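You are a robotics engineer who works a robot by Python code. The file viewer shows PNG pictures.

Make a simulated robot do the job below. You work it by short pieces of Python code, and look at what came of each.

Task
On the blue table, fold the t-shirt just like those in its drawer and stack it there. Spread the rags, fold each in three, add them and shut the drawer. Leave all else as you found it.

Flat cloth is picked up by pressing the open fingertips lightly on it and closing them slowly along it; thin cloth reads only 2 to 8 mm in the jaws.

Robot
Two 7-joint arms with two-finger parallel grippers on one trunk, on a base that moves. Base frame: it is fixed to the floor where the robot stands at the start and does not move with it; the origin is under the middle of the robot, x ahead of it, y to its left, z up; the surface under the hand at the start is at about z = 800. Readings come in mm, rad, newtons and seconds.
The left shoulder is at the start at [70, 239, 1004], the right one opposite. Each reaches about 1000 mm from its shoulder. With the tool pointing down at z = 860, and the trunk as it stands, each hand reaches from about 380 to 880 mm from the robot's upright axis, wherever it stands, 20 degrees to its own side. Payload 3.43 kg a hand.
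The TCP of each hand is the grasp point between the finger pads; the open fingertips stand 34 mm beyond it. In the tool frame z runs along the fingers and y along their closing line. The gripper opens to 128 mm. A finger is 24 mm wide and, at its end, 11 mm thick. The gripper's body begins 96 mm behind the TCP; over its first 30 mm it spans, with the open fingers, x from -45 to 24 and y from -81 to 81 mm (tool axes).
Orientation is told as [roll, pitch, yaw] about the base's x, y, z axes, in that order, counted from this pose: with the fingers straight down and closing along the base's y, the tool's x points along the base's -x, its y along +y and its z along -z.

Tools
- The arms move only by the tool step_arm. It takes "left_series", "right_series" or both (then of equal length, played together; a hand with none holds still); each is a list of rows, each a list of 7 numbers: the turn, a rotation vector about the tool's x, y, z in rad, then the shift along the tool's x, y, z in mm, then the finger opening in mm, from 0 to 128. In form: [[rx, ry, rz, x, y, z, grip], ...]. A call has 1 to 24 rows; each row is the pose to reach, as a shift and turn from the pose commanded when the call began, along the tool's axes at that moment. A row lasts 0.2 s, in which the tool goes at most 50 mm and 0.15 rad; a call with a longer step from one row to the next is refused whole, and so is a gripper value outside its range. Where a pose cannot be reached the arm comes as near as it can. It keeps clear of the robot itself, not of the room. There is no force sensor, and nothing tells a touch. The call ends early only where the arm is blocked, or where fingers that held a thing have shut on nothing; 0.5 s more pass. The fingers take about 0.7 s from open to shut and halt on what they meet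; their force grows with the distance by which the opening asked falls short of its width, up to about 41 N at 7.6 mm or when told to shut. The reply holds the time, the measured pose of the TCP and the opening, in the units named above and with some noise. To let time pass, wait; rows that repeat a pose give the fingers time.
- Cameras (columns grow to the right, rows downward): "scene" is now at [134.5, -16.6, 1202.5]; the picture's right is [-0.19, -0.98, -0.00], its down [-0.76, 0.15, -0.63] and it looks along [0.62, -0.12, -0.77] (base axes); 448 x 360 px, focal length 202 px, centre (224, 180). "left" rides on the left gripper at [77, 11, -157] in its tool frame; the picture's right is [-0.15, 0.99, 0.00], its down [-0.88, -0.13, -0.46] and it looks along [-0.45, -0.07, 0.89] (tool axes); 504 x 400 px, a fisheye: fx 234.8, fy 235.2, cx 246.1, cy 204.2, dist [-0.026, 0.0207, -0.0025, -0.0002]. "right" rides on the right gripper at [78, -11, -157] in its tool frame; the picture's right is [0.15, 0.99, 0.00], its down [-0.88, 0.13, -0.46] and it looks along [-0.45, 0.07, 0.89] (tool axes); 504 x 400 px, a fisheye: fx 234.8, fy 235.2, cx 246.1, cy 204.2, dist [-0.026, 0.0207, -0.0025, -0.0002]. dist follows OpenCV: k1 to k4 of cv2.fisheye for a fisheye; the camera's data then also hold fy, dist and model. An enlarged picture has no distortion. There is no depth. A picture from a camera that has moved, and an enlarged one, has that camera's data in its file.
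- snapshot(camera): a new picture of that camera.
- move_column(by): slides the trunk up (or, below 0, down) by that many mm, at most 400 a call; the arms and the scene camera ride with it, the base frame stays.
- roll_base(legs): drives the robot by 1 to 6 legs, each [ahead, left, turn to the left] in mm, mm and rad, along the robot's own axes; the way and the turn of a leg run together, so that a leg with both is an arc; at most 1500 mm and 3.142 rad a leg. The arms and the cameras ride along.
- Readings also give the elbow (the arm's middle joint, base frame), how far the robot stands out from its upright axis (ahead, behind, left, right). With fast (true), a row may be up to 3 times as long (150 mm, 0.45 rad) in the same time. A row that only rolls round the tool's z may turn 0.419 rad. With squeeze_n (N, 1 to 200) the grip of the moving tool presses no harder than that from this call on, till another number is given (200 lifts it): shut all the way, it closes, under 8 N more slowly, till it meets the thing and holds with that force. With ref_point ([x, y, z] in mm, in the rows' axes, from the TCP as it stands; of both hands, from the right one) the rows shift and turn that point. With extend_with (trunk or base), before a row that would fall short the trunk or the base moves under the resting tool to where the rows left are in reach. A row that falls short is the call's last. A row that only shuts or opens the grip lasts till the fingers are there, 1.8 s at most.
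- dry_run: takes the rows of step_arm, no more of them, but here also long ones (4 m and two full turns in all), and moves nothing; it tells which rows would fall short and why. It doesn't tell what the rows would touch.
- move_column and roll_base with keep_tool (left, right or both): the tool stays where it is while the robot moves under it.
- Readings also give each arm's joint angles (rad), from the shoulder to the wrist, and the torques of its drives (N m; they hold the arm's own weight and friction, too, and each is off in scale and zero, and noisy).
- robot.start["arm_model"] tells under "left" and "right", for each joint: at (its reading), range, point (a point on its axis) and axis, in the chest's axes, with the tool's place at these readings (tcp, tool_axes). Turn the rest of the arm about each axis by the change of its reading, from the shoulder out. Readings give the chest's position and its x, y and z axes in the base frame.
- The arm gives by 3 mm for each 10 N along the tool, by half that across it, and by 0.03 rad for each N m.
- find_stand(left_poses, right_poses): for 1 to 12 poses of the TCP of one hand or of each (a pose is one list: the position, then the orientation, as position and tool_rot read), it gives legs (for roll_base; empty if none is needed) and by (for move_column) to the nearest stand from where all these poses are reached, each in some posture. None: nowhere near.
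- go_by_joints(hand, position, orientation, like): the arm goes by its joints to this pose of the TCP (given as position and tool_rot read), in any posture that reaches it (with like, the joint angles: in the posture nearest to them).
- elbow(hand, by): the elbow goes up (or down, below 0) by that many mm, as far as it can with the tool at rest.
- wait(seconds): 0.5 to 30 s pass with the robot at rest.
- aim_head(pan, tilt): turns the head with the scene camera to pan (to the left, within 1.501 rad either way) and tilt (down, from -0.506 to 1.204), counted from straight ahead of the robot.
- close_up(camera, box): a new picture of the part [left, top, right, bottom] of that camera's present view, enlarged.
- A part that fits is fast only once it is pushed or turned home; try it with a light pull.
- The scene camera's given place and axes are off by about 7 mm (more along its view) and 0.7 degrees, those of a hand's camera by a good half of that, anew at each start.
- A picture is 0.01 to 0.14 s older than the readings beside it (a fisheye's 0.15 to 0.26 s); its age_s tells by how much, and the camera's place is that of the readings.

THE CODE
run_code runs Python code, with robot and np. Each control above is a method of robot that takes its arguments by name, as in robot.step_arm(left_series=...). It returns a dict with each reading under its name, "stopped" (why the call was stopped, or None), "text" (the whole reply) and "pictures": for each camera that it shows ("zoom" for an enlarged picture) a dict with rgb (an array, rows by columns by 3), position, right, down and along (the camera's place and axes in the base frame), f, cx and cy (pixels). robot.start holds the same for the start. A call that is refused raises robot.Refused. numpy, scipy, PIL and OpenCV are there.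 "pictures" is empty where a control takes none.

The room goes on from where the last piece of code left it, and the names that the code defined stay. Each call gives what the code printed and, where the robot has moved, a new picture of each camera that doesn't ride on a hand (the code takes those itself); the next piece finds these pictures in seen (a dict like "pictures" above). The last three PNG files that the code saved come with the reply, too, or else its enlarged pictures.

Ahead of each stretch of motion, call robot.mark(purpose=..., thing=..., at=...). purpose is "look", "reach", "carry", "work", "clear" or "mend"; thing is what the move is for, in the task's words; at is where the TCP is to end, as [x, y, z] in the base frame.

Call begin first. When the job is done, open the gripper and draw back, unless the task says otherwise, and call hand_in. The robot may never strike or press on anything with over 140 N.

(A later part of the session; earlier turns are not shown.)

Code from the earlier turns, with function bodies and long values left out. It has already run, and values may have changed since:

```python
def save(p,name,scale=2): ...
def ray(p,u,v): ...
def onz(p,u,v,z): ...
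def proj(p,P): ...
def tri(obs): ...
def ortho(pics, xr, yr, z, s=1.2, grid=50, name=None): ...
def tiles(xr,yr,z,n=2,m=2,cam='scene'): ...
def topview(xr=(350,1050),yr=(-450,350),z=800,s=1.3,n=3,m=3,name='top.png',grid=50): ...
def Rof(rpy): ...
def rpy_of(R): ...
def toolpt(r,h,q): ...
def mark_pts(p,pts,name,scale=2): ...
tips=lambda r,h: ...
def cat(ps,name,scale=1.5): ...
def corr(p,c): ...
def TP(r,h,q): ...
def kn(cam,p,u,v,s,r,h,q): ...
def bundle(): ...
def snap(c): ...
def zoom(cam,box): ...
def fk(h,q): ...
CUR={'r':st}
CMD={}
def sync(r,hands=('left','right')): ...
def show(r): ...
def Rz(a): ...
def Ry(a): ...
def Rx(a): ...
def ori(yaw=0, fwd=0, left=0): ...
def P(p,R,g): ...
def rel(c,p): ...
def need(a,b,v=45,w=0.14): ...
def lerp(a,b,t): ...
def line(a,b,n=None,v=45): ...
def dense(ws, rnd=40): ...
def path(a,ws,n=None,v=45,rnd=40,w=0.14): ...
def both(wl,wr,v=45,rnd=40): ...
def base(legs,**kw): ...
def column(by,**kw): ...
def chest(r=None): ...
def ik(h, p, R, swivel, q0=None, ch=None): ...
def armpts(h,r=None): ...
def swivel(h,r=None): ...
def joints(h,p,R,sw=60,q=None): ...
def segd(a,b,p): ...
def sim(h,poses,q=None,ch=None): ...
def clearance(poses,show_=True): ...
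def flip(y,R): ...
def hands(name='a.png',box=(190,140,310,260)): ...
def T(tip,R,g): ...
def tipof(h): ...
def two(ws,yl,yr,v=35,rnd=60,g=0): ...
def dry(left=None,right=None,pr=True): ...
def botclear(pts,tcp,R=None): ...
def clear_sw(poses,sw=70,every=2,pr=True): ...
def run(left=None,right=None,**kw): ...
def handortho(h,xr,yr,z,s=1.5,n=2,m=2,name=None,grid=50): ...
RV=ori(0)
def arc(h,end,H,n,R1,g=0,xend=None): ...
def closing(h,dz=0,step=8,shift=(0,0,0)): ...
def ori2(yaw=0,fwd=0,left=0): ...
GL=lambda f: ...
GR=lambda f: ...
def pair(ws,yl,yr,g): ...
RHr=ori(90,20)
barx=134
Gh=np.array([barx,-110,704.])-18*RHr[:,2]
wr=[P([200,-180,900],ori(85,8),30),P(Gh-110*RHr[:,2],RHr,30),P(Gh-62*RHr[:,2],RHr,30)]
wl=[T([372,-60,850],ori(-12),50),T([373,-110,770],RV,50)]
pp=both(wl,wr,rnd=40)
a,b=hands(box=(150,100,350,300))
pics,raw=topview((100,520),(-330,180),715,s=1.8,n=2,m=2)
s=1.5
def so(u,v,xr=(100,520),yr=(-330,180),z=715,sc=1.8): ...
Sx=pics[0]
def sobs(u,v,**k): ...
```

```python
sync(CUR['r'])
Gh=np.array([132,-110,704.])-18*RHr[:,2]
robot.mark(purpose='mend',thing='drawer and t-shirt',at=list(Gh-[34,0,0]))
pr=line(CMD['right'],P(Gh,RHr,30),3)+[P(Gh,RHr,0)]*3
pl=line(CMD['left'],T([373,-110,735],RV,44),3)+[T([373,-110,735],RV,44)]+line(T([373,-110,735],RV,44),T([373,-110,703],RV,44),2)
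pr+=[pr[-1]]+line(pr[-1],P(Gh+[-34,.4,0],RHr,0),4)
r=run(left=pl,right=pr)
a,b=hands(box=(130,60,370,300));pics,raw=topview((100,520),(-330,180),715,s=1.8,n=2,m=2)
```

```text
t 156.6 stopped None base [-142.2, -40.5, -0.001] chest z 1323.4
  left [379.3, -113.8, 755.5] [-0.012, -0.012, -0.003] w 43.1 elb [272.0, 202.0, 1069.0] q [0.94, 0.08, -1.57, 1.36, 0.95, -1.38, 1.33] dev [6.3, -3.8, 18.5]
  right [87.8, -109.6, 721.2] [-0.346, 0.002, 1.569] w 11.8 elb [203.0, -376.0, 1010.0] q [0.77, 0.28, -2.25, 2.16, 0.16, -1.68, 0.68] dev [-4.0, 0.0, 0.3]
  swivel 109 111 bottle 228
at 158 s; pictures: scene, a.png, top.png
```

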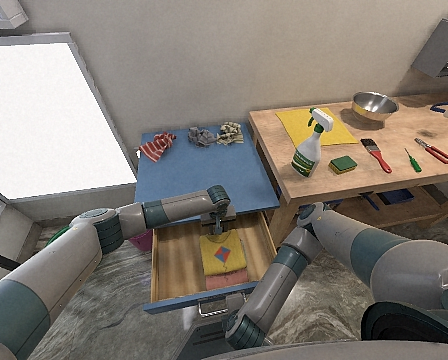

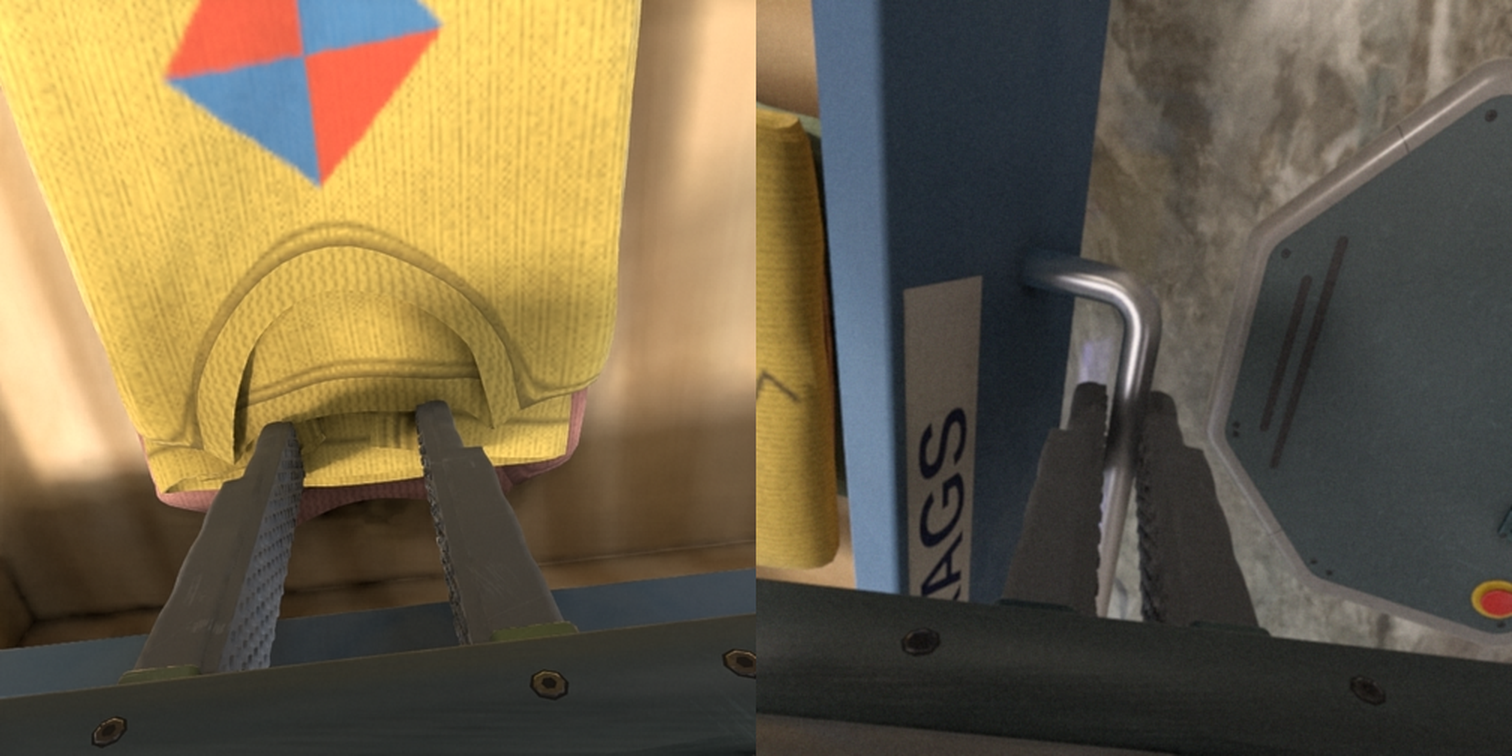

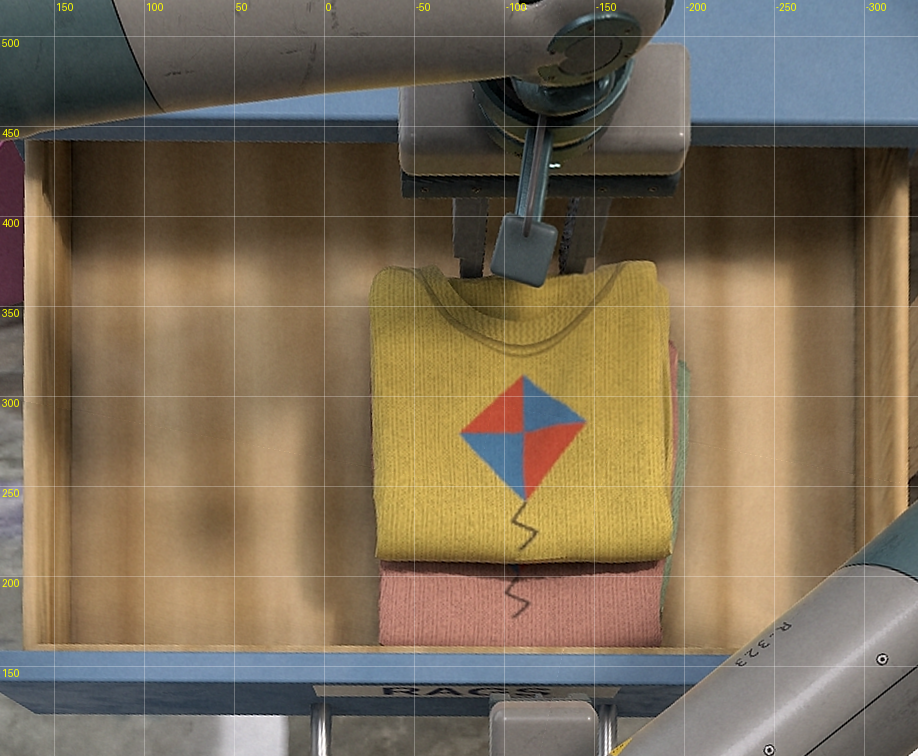

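```python
print(r['left_joint torques'],r['right_joint torques'])
robot.mark(purpose='mend',thing='t-shirt stack',at=[375,-110,850])
r=run(left=[T([376,-111,722],RV,44),T([377,-112,745],RV,44),T([376,-112,785],RV,44),T([375,-110,820],RV,44)])
a,b=hands(box=(100,20,400,320));pics,raw=topview((100,520),(-330,180),715,s=1.8,n=2,m=2)
```

```text
[-2.07, 1.05, -5.2, 0.22, 3.34, -1.08, 0.24] [18.44, 1.32, 5.45, 3.55, -1.97, -1.19, 0.0]
t 159.0 stopped None base [-142.2, -40.4, -0.001] chest z 1323.1
  left [374.4, -109.8, 854.1] [0.0, -0.005, 0.003] w 43.4 elb [299.0, 221.0, 1111.0] q [1.05, 0.13, -1.52, 1.58, 1.04, -1.56, 1.45] dev [-0.6, 0.2, 0.1]
  right [90.2, -109.7, 721.1] [-0.34, 0.0, 1.569] w 11.8 elb [204.0, -377.0, 1010.0] q [0.78, 0.29, -2.25, 2.17, 0.17, -1.68, 0.67] dev [-1.6, -0.1, 0.2]
  swivel 109 111 bottle 225
at 159 s; pictures: scene, a.png, top.png
```

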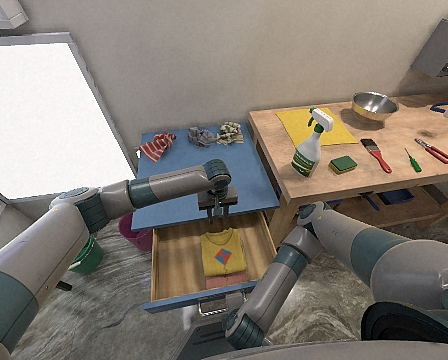

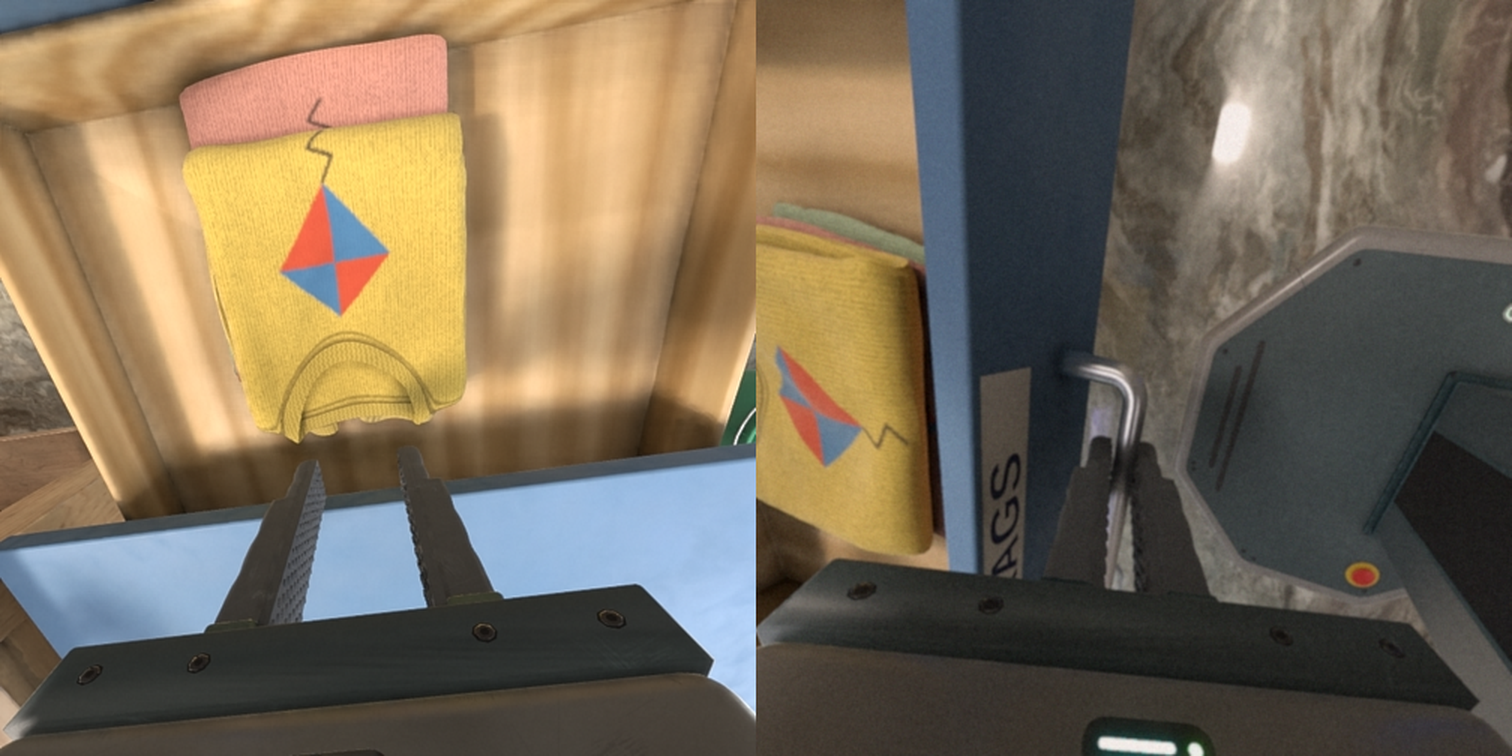

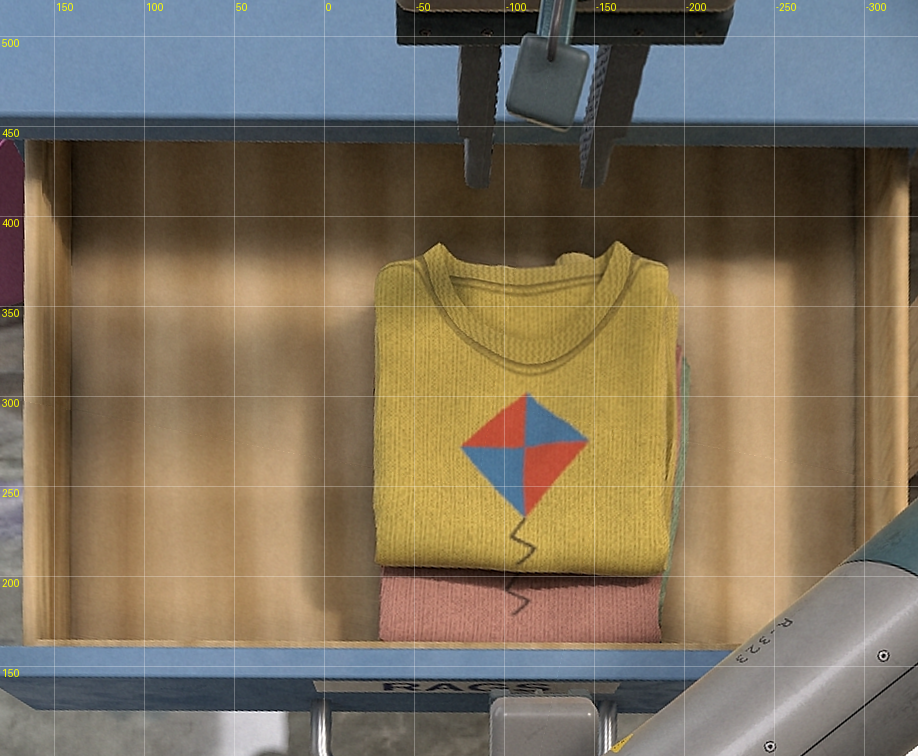

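```python
sync(CUR['r'],['left'])
robot.mark(purpose='mend',thing='old shirts in the drawer',at=[190,-110,753])
Rm=ori(0,-17)
pl=path(CMD['left'],[T([215,-110,800],Rm,60),T([180,-110,770],Rm,60),T([178,-110,738],Rm,60)],rnd=20)
pl+=line(pl[-1],T([178,-110,722],Rm,60),2)
r=run(left=pl)
print(r['left_joint torques'])
a,b=hands(box=(130,60,370,300))
```

```text
t 161.4 stopped None base [-142.2, -40.4, -0.001] chest z 1323.9
  left [188.0, -110.3, 755.1] [0.0, 0.297, 0.002] w 59.2 elb [229.0, 225.0, 1021.0] q [0.79, 0.14, -1.6, 1.67, 1.08, -1.53, 1.55] dev [0.1, -0.3, 0.6]
  right [90.5, -109.7, 721.1] [-0.342, 0.0, 1.569] w 11.8 elb [204.0, -377.0, 1011.0] q [0.78, 0.29, -2.25, 2.16, 0.17, -1.68, 0.67] dev [-1.3, -0.1, 0.2]
  swivel 118 110 bottle 225
[11.91, -3.88, 4.47, 7.22, 0.08, -0.06, 0.19]
at 161 s; pictures: scene, a.png
```

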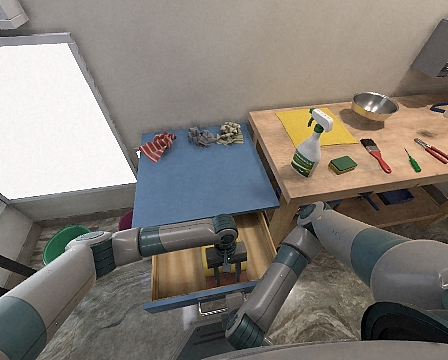

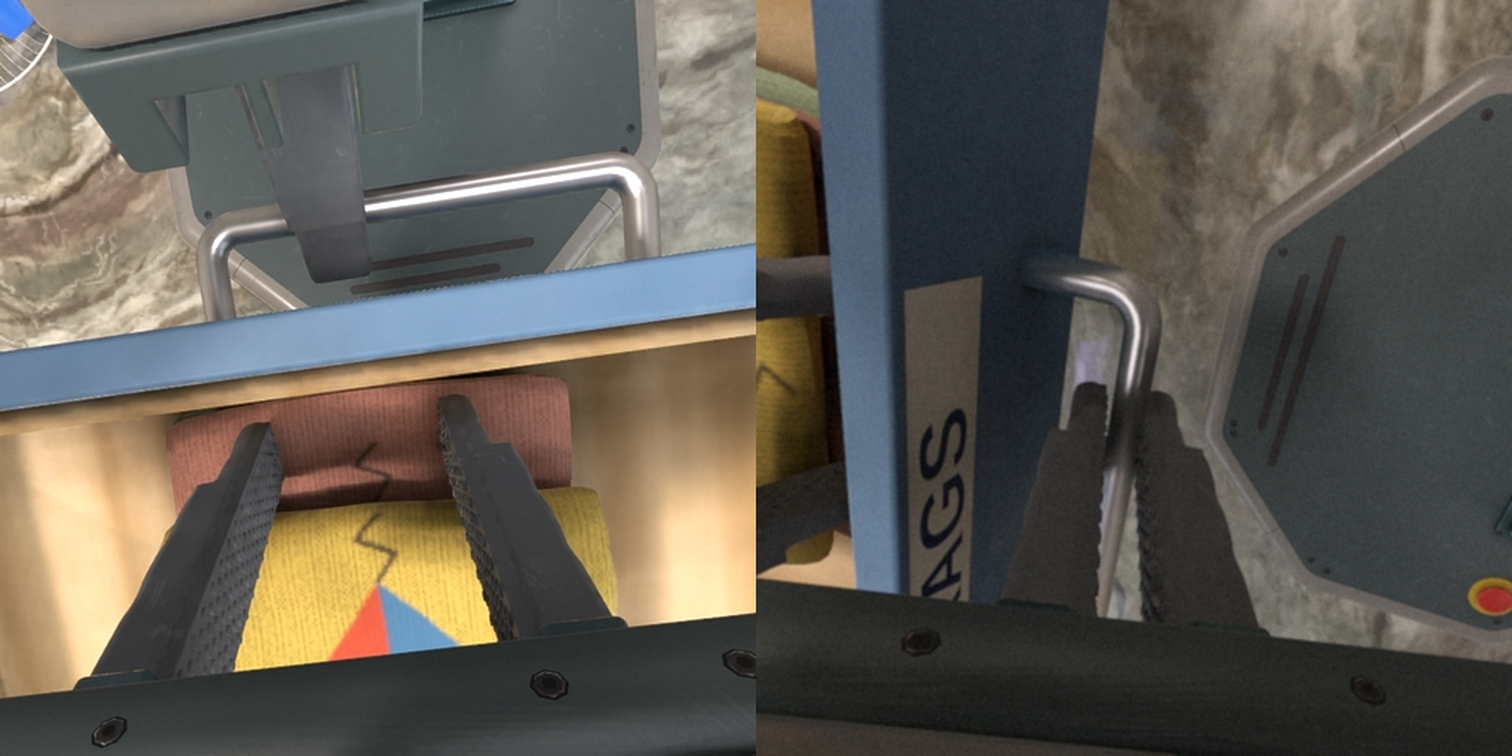

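```python
d0=r['left_position'][2]-CMD['left'][0][2]
for z in(718,714,710,706,702):
    r=run(left=[T([178,-110,z],Rm,60)],quiet=True,check=False)
    d=np.array(r['left_position'])-CMD['left'][0];print(z,d.round(1),r['left_joint torques'])
    if d[2]-d0>1.0: break
a,b=hands(box=(130,60,370,300))
```

```text
718 [-0.1  0.2  0.9] [11.98, -4.81, 5.09, 6.89, 0.21, 0.06, 0.28]
714 [-0.3 -0.1  1.6] [11.3, -5.09, 4.02, 6.31, -0.11, 0.12, 0.18]
710 [0.2 0.1 2.5] [11.55, -3.29, 4.01, 4.86, -0.47, 0.12, 0.42]
at 164 s; pictures: scene, a.png
```

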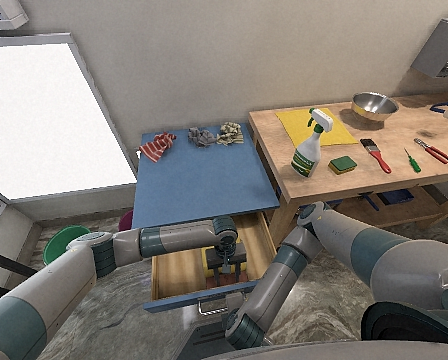

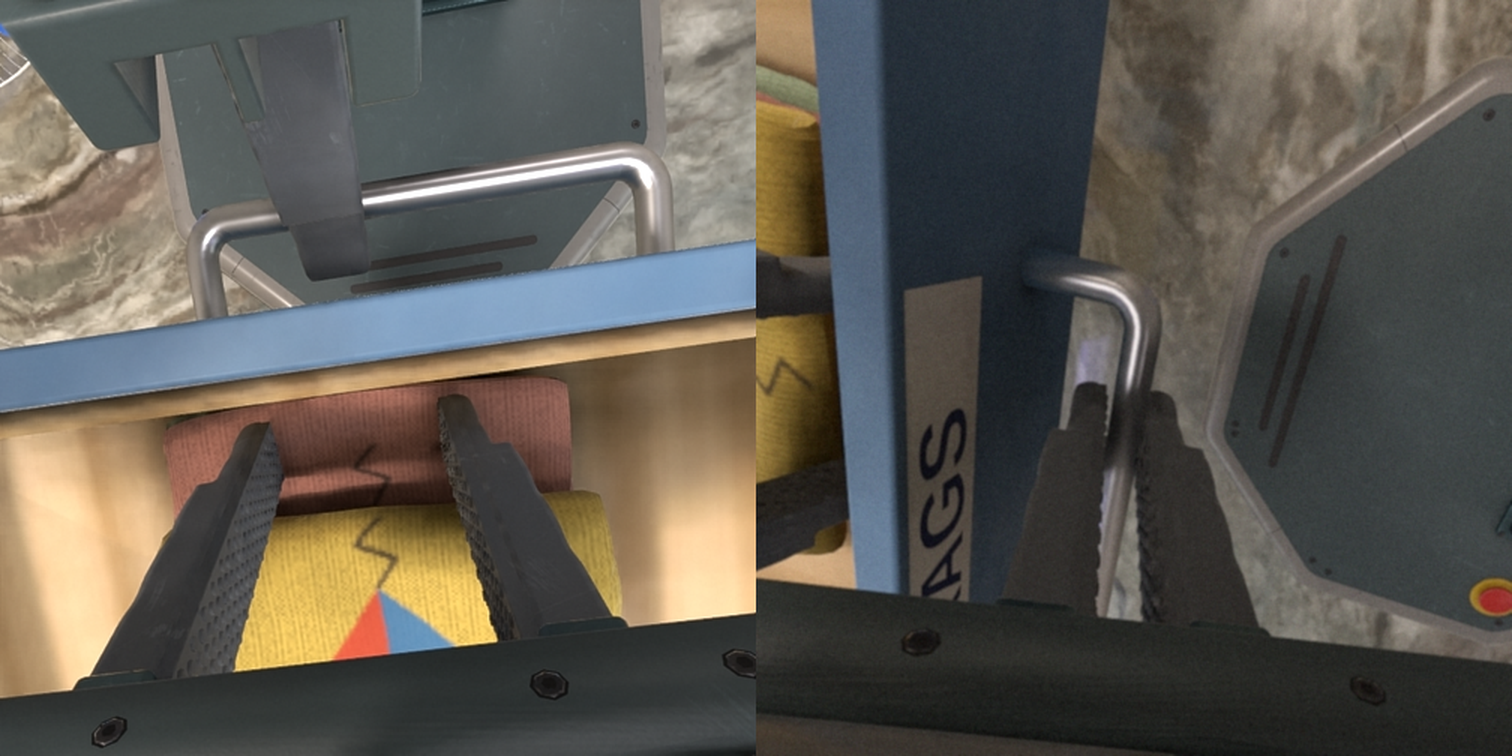

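```python
robot.mark(purpose='mend',thing='old shirts in the drawer',at=[211,-105,743])
pl=line(CMD['left'],T([201,-105,709],Rm,60),6)
pr=line(CMD['right'],P(Gh+[-54,.6,0],RHr,0),6)
pl+=[T([198,-105,725],Rm,60),T([196,-105,765],Rm,60)]
r=run(left=pl,right=pr)
a,b=hands(box=(100,60,400,360));pics,raw=topview((100,520),(-330,180),715,s=1.8,n=2,m=2)
```

```text
t 165.7 stopped None base [-142.2, -40.4, -0.001] chest z 1324.2
  left [206.3, -104.7, 797.5] [0.0, 0.295, 0.003] w 59.2 elb [246.9, 233.0, 1041.0] q [0.85, 0.16, -1.56, 1.74, 1.14, -1.59, 1.58] dev [0.4, 0.3, -0.0]
  right [74.1, -109.5, 721.0] [-0.354, 0.0, 1.567] w 11.8 elb [192.0, -373.0, 1000.0] q [0.74, 0.28, -2.26, 2.17, 0.13, -1.72, 0.69] dev [2.3, -0.1, 0.1]
  swivel 116 116 bottle 237
at 166 s; pictures: scene, a.png, top.png
```

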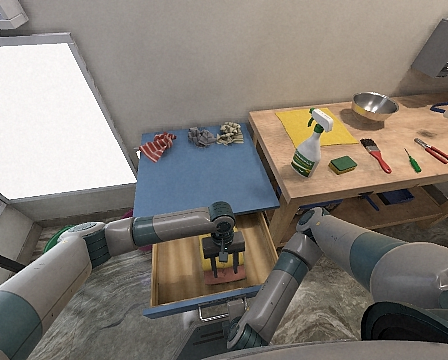

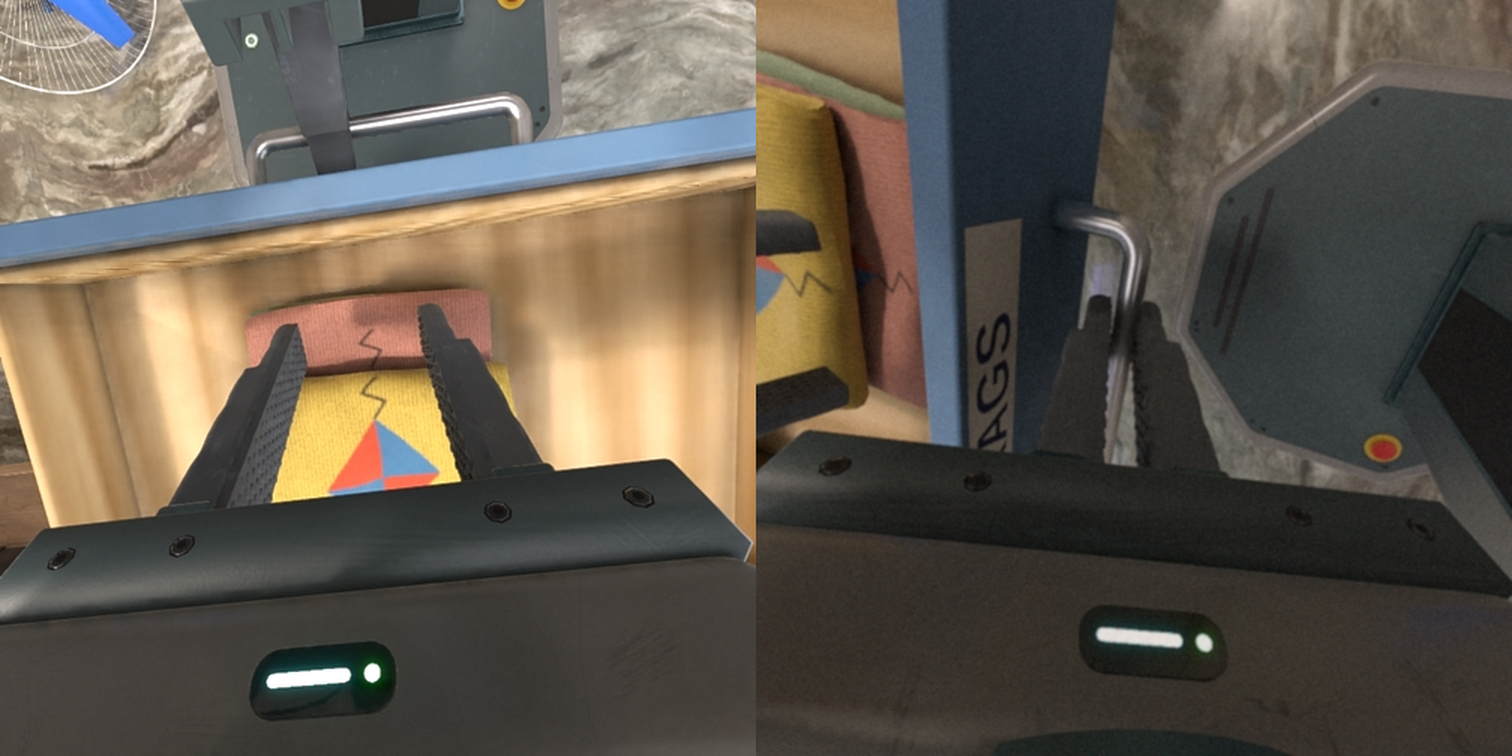

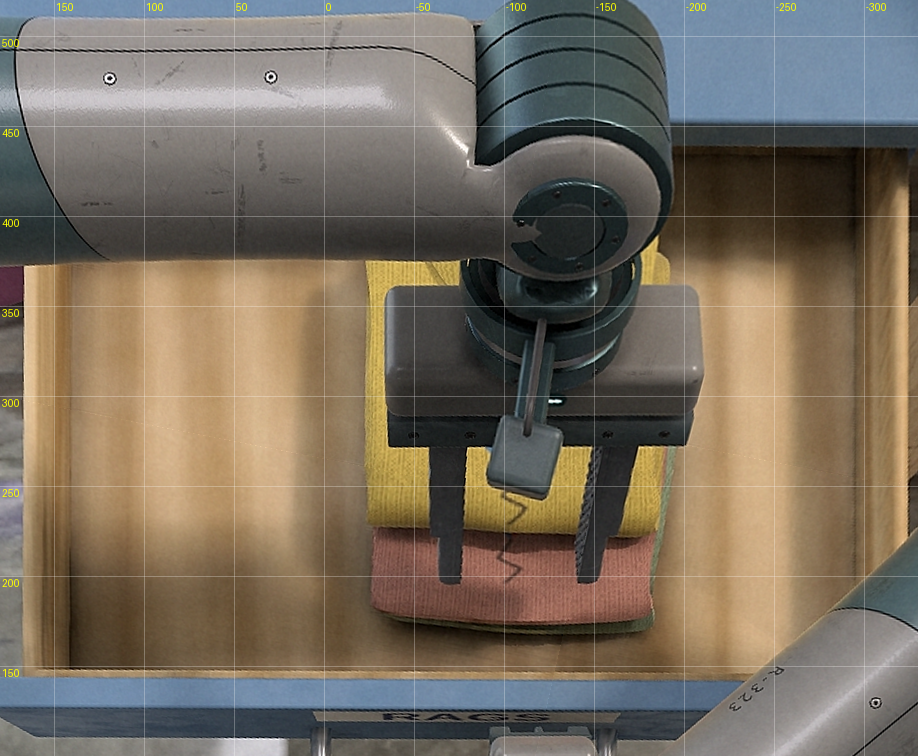

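```python
robot.mark(purpose='mend',thing='folded t-shirt',at=[256,-105,756])
Rm=ori(0,-6)
r=run(left=path(CMD['left'],[T([252,-105,775],Rm,80),T([252,-105,740],Rm,80)],n=3,rnd=15)+[T([252,-105,727],Rm,80)],quiet=True)
d0=r['left_position'][2]-CMD['left'][0][2];print(d0,r['left_joint torques'])
for z in(722,719,716):
    r=run(left=[T([252,-105,z],Rm,80)],quiet=True,check=False)
    d=np.array(r['left_position'])-CMD['left'][0];print(z,d.round(1),r['left_joint torques'])
    if d[2]>1.4: break
a,b=hands(box=(130,60,370,300))
```

```text
2.586255557478694 [12.16, -2.53, 4.46, 4.58, -0.61, 0.13, 0.15]
722 [ 0.2 -0.4  5.3] [10.83, -1.96, 2.99, 2.67, -0.89, 0.43, 0.04]
at 168 s; pictures: scene, a.png
```

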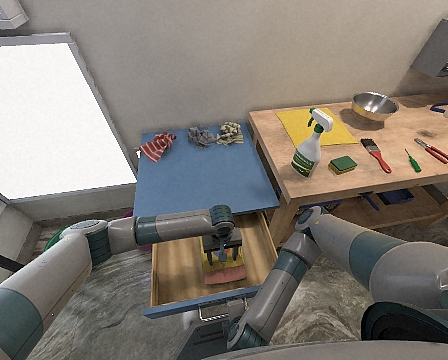

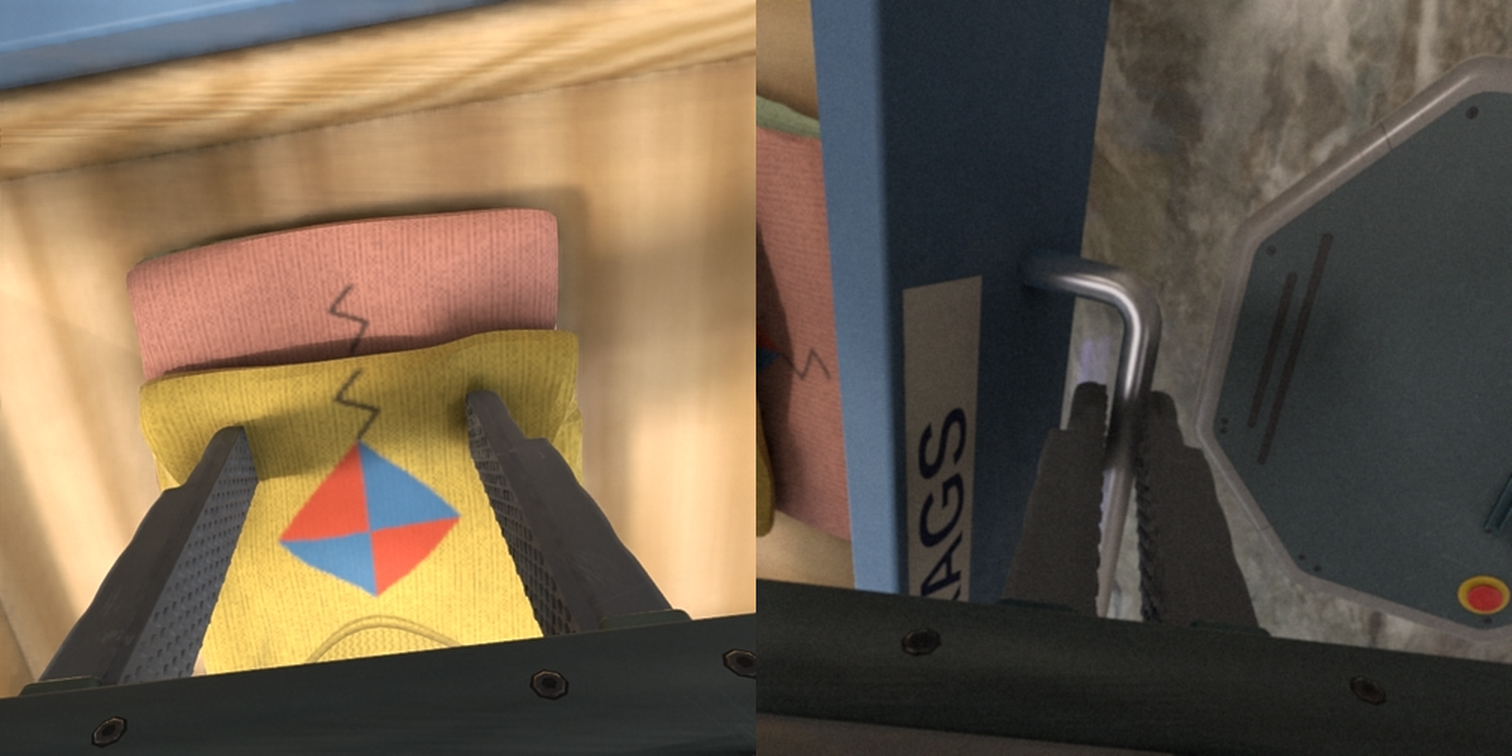

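```python
robot.mark(purpose='mend',thing='folded t-shirt',at=[214,-105,761])
r=run(left=[T([252,-105,728.5],Rm,80)]+line(T([252,-105,728.5],Rm,80),T([231,-105,728],Rm,80),3))
a,b=hands(box=(130,60,370,300));pics,raw=topview((100,520),(-330,180),715,s=1.8,n=2,m=2)
```

```text
t 168.9 stopped None base [-142.2, -40.4, -0.001] chest z 1323.6
  left [235.5, -105.2, 762.8] [-0.002, 0.103, 0.002] w 79.4 elb [244.0, 232.0, 1037.0] q [0.84, 0.15, -1.63, 1.72, 0.93, -1.52, 1.6] dev [0.9, -0.2, 1.0]
  right [73.2, -109.5, 721.0] [-0.352, 0.0, 1.567] w 11.8 elb [195.0, -370.0, 1001.0] q [0.74, 0.27, -2.27, 2.17, 0.13, -1.72, 0.7] dev [1.4, -0.1, 0.1]
  swivel 114 115 bottle 236
at 170 s; pictures: scene, a.png, top.png
```

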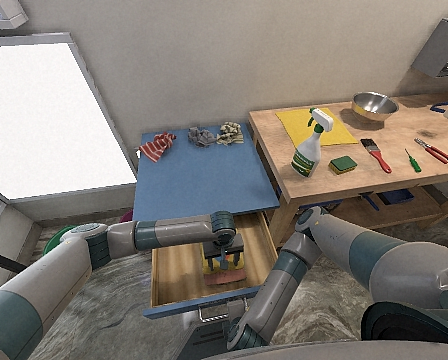

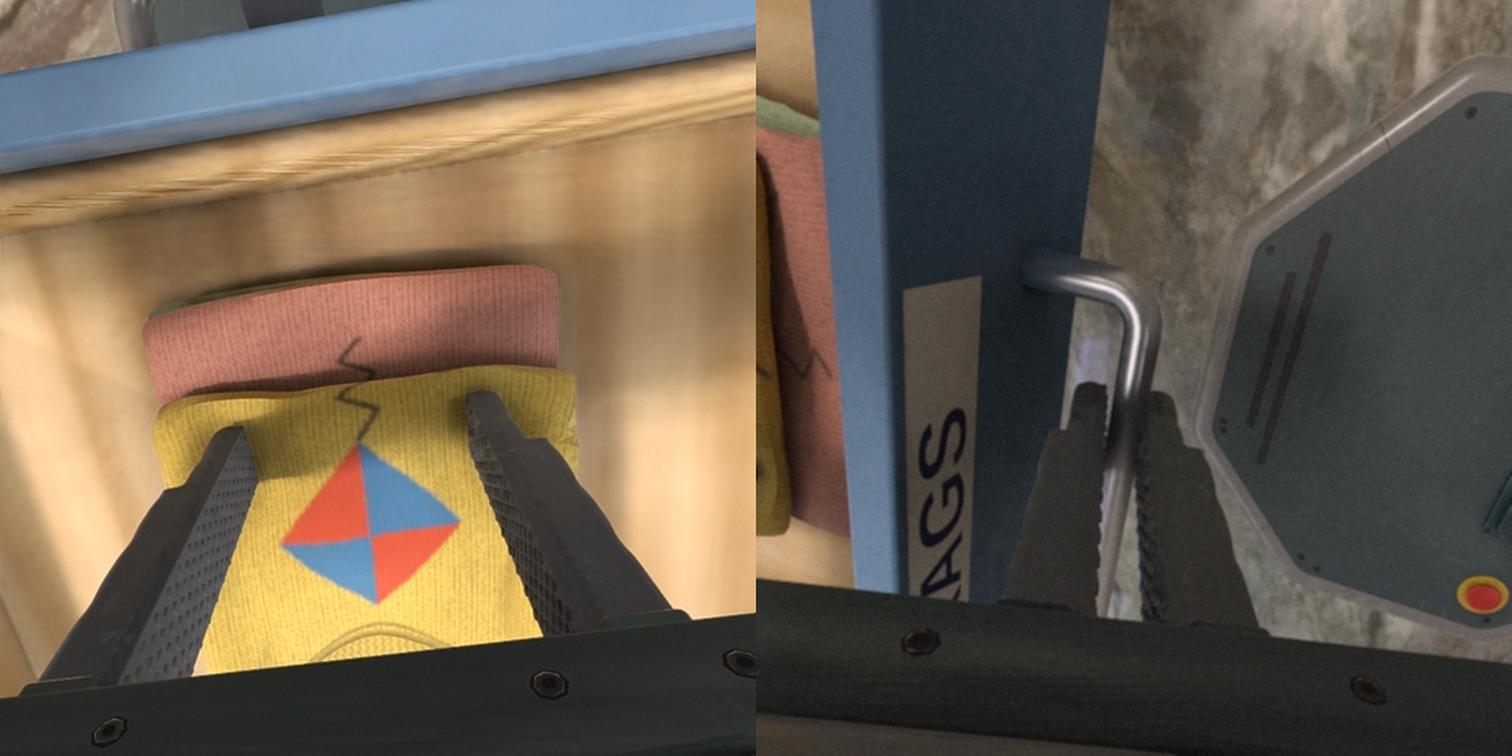

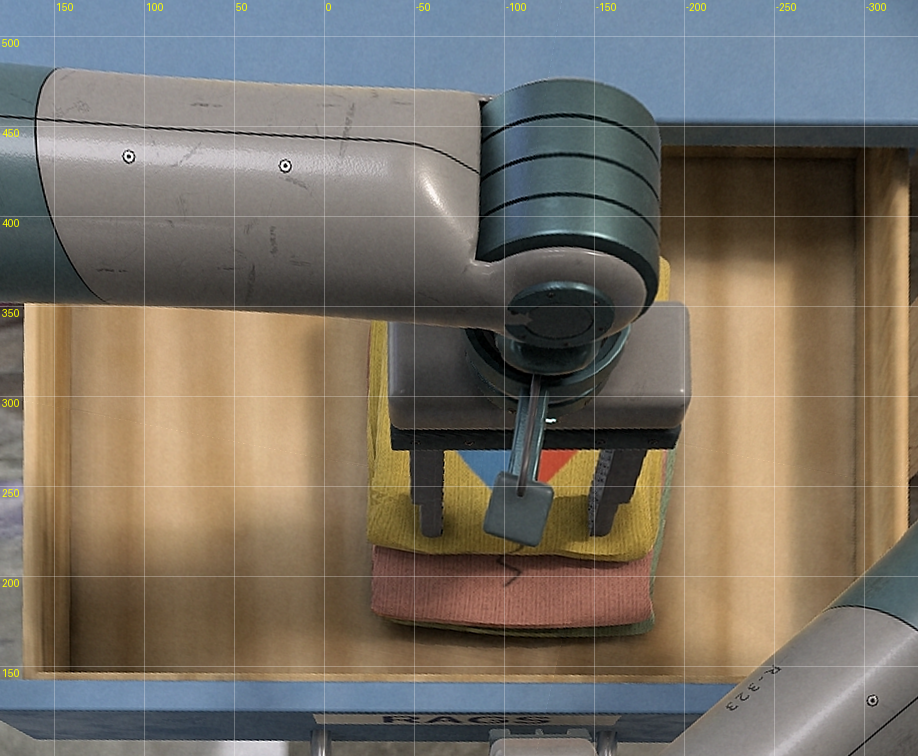

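```python
robot.mark(purpose='mend',thing='folded t-shirt',at=[270,-105,762])
pl=line(CMD['left'],T([270,-105,728.5],Rm,80),5)
pl+=[T([270,-105,750],Rm,70)]+path(T([270,-105,750],Rm,70),[T([262,-90,800],ori(-20,0),50),T([250,20,830],ori(-50,5),44)],rnd=30)
c0=CMD['right'];pr=[c0]*6+[P(c0[0],c0[1],30),P(c0[0],c0[1],30)]
pr+=path(pr[-1],[P(c0[0]-70*RHr[:,2],RHr,30),P([150,-250,880],ori(80,10),40)],rnd=25)
r=run(left=pl,right=pr)
a,b=hands(box=(60,40,400,330));pics,raw=topview((100,520),(-330,180),720,s=1.8,n=2,m=2)
```

```text
DRY right hand would fall short: row 12, 13, 14 (row 12: joint 4 at its end (1 is at the shoulder); short by 31.0 mm and 0.035 rad; the last pose is in reach with the trunk moved by 50.0 mm; with extend_with the robot looks for a place from which the rows are in reach)
Traceback (most recent call last):
  File "code81", line 7, in <module>
    r=run(left=pl,right=pr)
  File "code41", line 18, in run
    return _run(left,right,**kw)
  File "code38", line 6, in run
    if check and not dry(**S,pr=False): raise RuntimeError('dry run falls short; nothing moved')
                                        ^^^^^^^^^^^^^^^^^^^^^^^^^^^^^^^^^^^^^^^^^^^^^^^^^^^^^^^^
RuntimeError: dry run falls short; nothing moved
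at 171 s; pictures: scene
```

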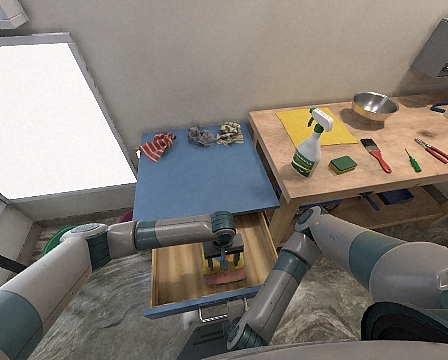

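```python
pr=[c0]*6+[P(c0[0],c0[1],30),P(c0[0],c0[1],30)]
pr+=path(pr[-1],[P(c0[0]+[-8,0,75],ori(90,14),30),P([140,-190,830],ori(88,5),40),P([250,-290,850],ori(80,0),40)],rnd=25)
r=run(left=pl,right=pr)
a,b=hands(box=(60,40,400,330));pics,raw=topview((100,520),(-330,180),720,s=1.8,n=2,m=2)
```

```text
t 178.4 stopped None base [-142.2, -40.4, -0.001] chest z 1324.0
  left [246.8, 19.6, 863.8] [0.068, -0.056, -0.878] w 44.0 elb [285.0, 350.0, 1144.0] q [1.12, 0.43, -1.8, 2.2, 0.91, -1.52, 0.97] dev [-0.2, -0.4, -0.1]
  right [249.4, -289.8, 850.4] [-0.002, -0.002, 1.396] w 38.8 elb [205.0, -593.0, 1230.0] q [1.3, 0.89, -2.03, 2.25, 0.97, -1.19, 0.13] dev [-0.6, 0.2, 0.4]
  swivel 95 73 bottle 184
at 178 s; pictures: scene, a.png, top.png
```

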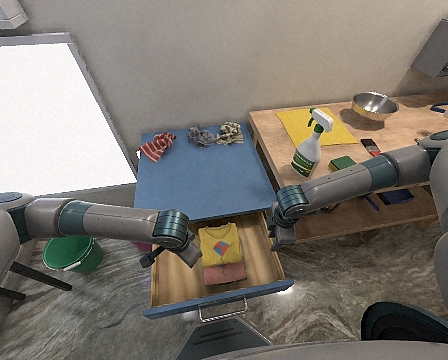

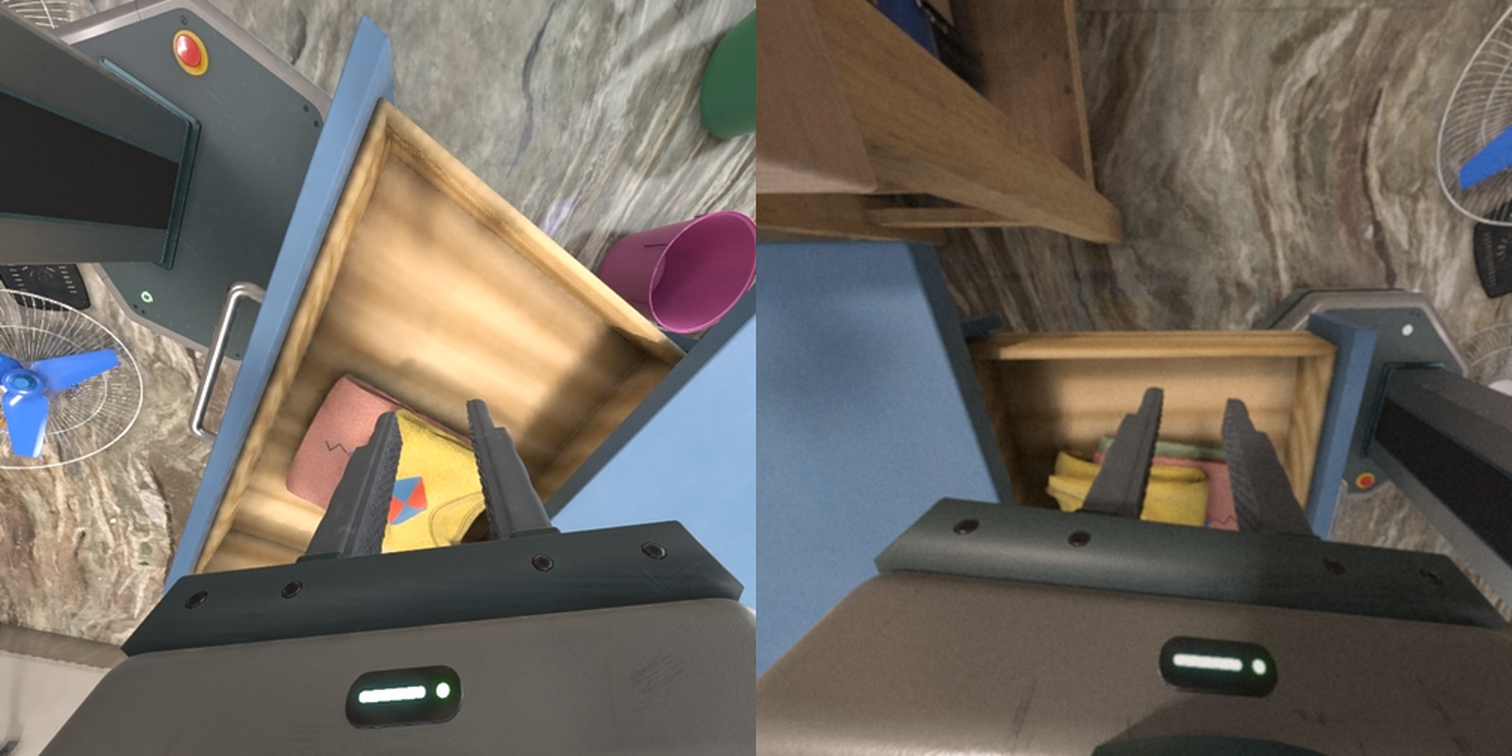

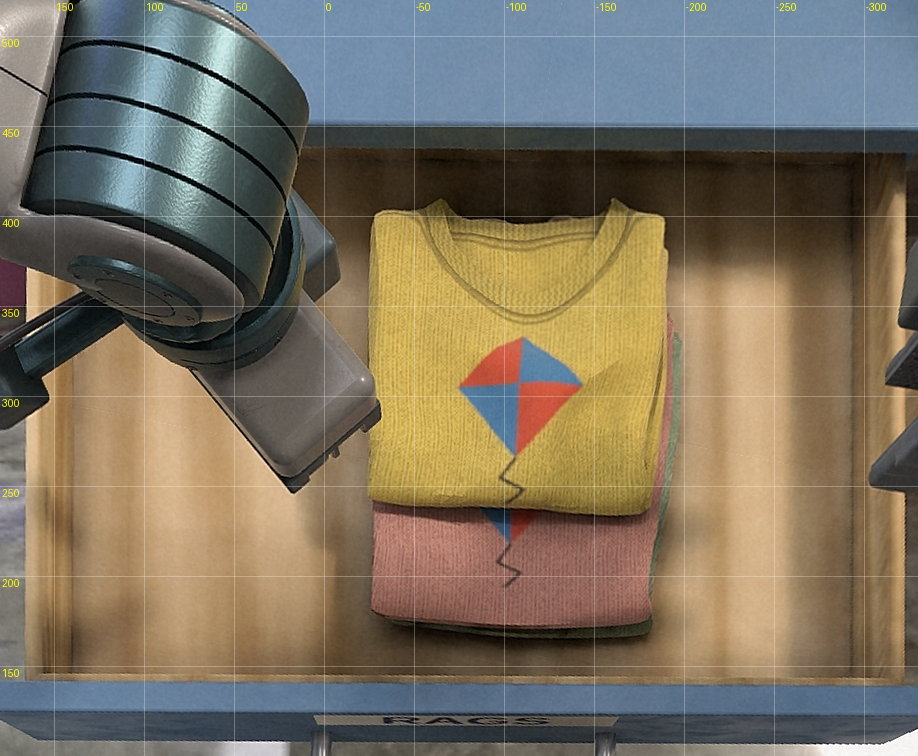

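```python
c_=zoom('right',[180,225,330,300]);d_=zoom('scene',[195,220,252,290]);save(c_,'a.png');save(d_,'b.png')
e_=zoom('left',[180,190,340,320]);save(e_,'c.png')
```

```text
at 178 s; pictures: a.png, b.png, c.png
```

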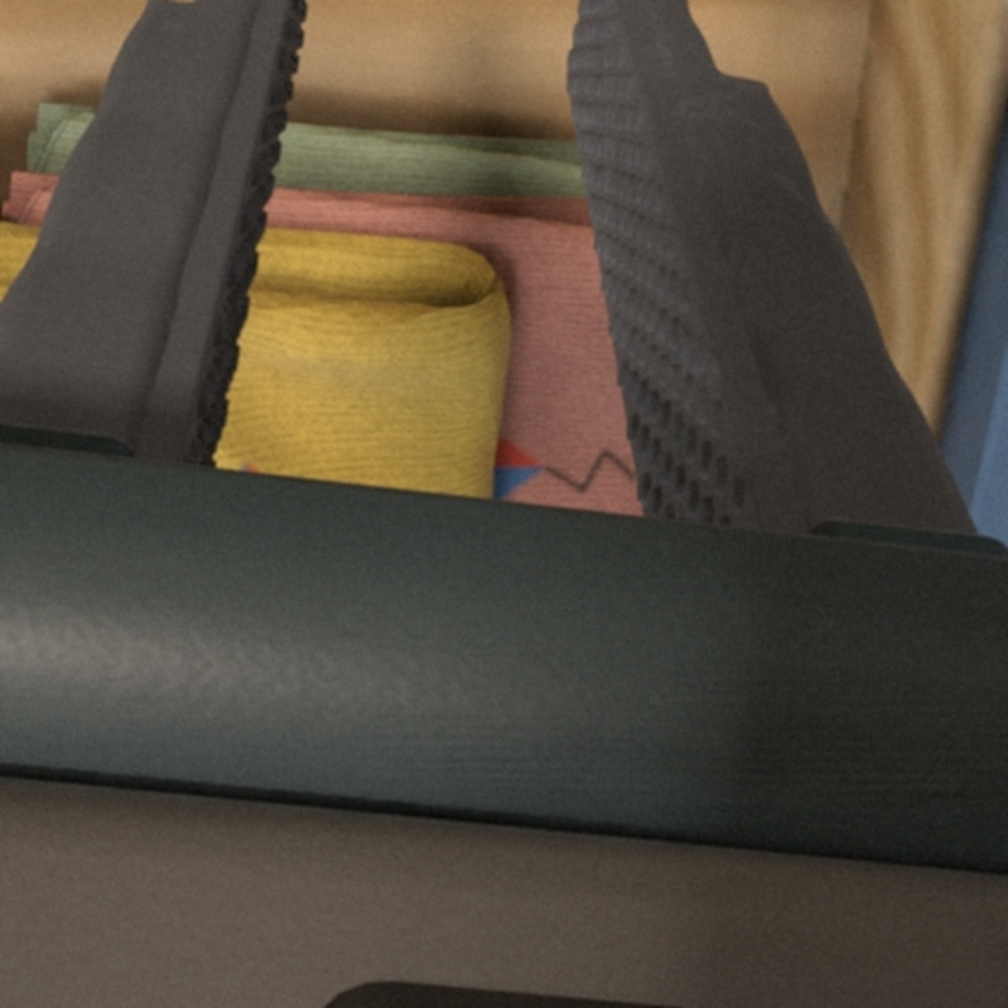

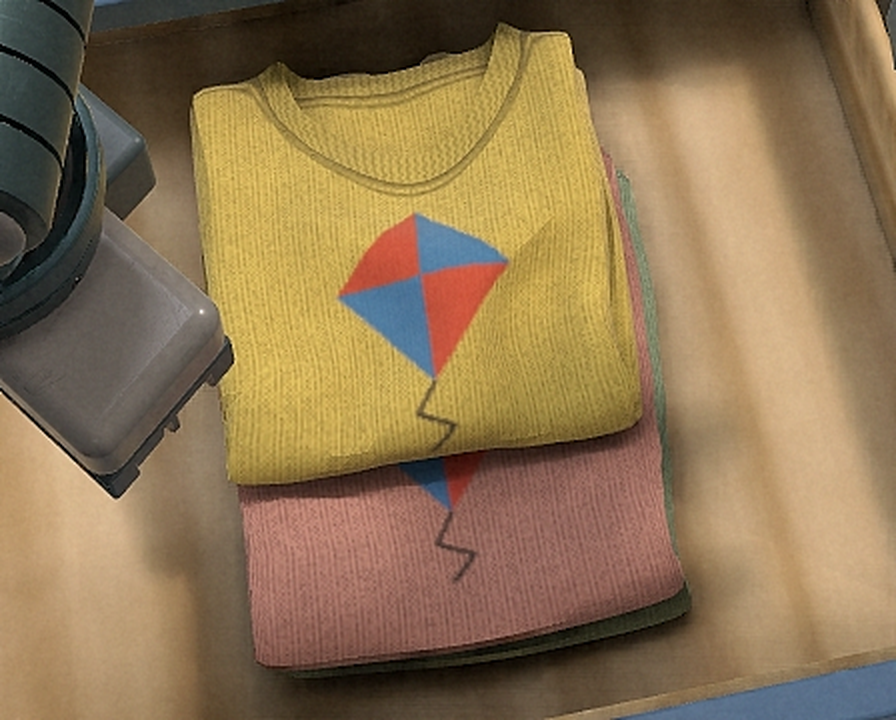

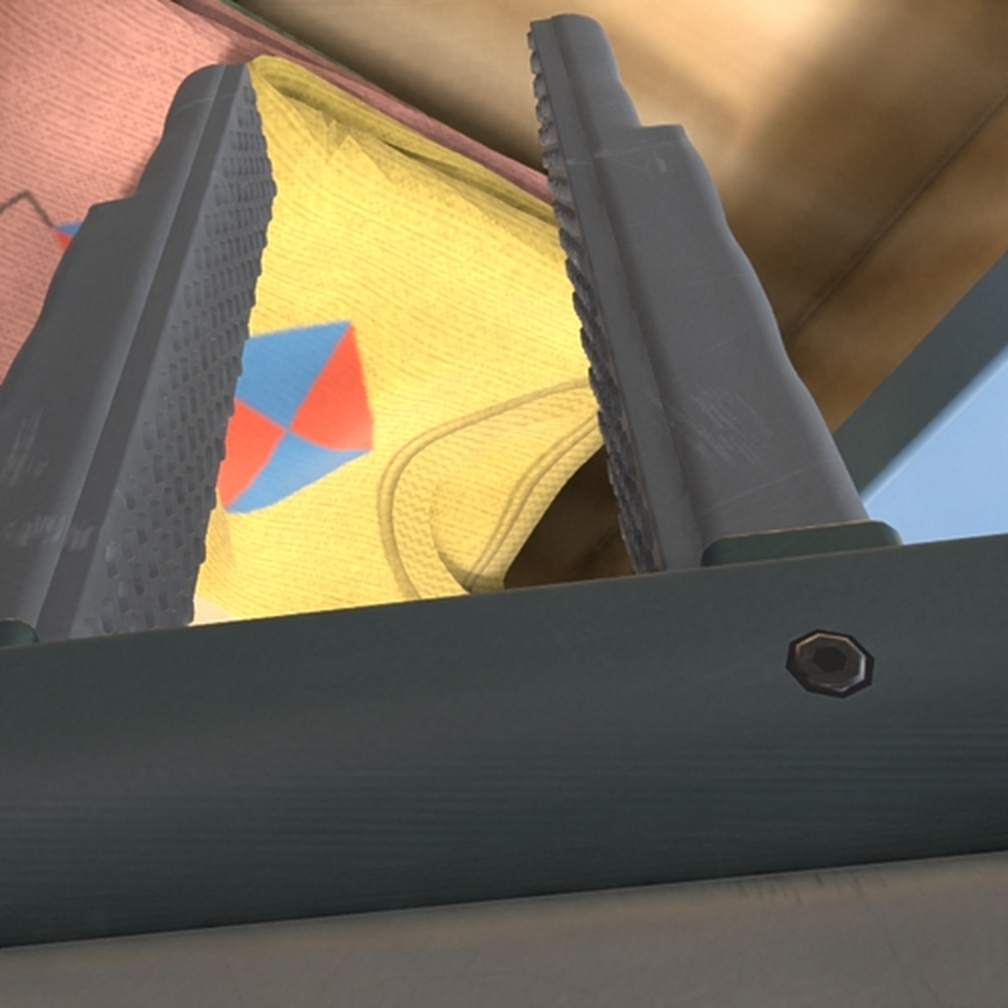

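```python
sync(CUR['r'])
robot.mark(purpose='mend',thing='folded t-shirt',at=[229,-104,750])
Rs=ori(-90,35);ys=Rs[:,1]*np.sign(Rs[2,1])
def low(tip,w,R=Rs):   # pose with the lower finger's pad tip at tip
    y=R[:,1]*np.sign(R[2,1]);return T(np.array(tip,float)+y*w/2,R,w)
pl=path(CMD['left'],[low([215,-95,785],48),low([222,-104,740],48),low([226,-104,720.5],48)],rnd=15)
pl+=line(pl[-1],low([244,-104,720.5],48),2)
r=run(left=pl)
a=zoom('left',[150,100,350,300]);b=zoom('right',[180,225,330,300]);cat([a,b],'a.png')
```

```text
t 181.0 stopped None base [-142.2, -40.4, -0.001] chest z 1322.8
  left [244.8, -104.1, 763.1] [0.604, -0.002, -1.569] w 47.1 elb [288.0, 147.0, 1098.0] q [1.06, -0.06, -2.26, 1.89, 0.39, -1.62, 0.78] dev [0.6, -0.1, 1.0]
  right [249.3, -290.0, 850.2] [-0.003, -0.002, 1.396] w 38.8 elb [205.0, -593.0, 1229.0] q [1.3, 0.88, -2.03, 2.26, 0.97, -1.19, 0.14] dev [-0.1, -0.2, -0.2]
  swivel 88 73 bottle 184
at 181 s; pictures: scene, a.png
```

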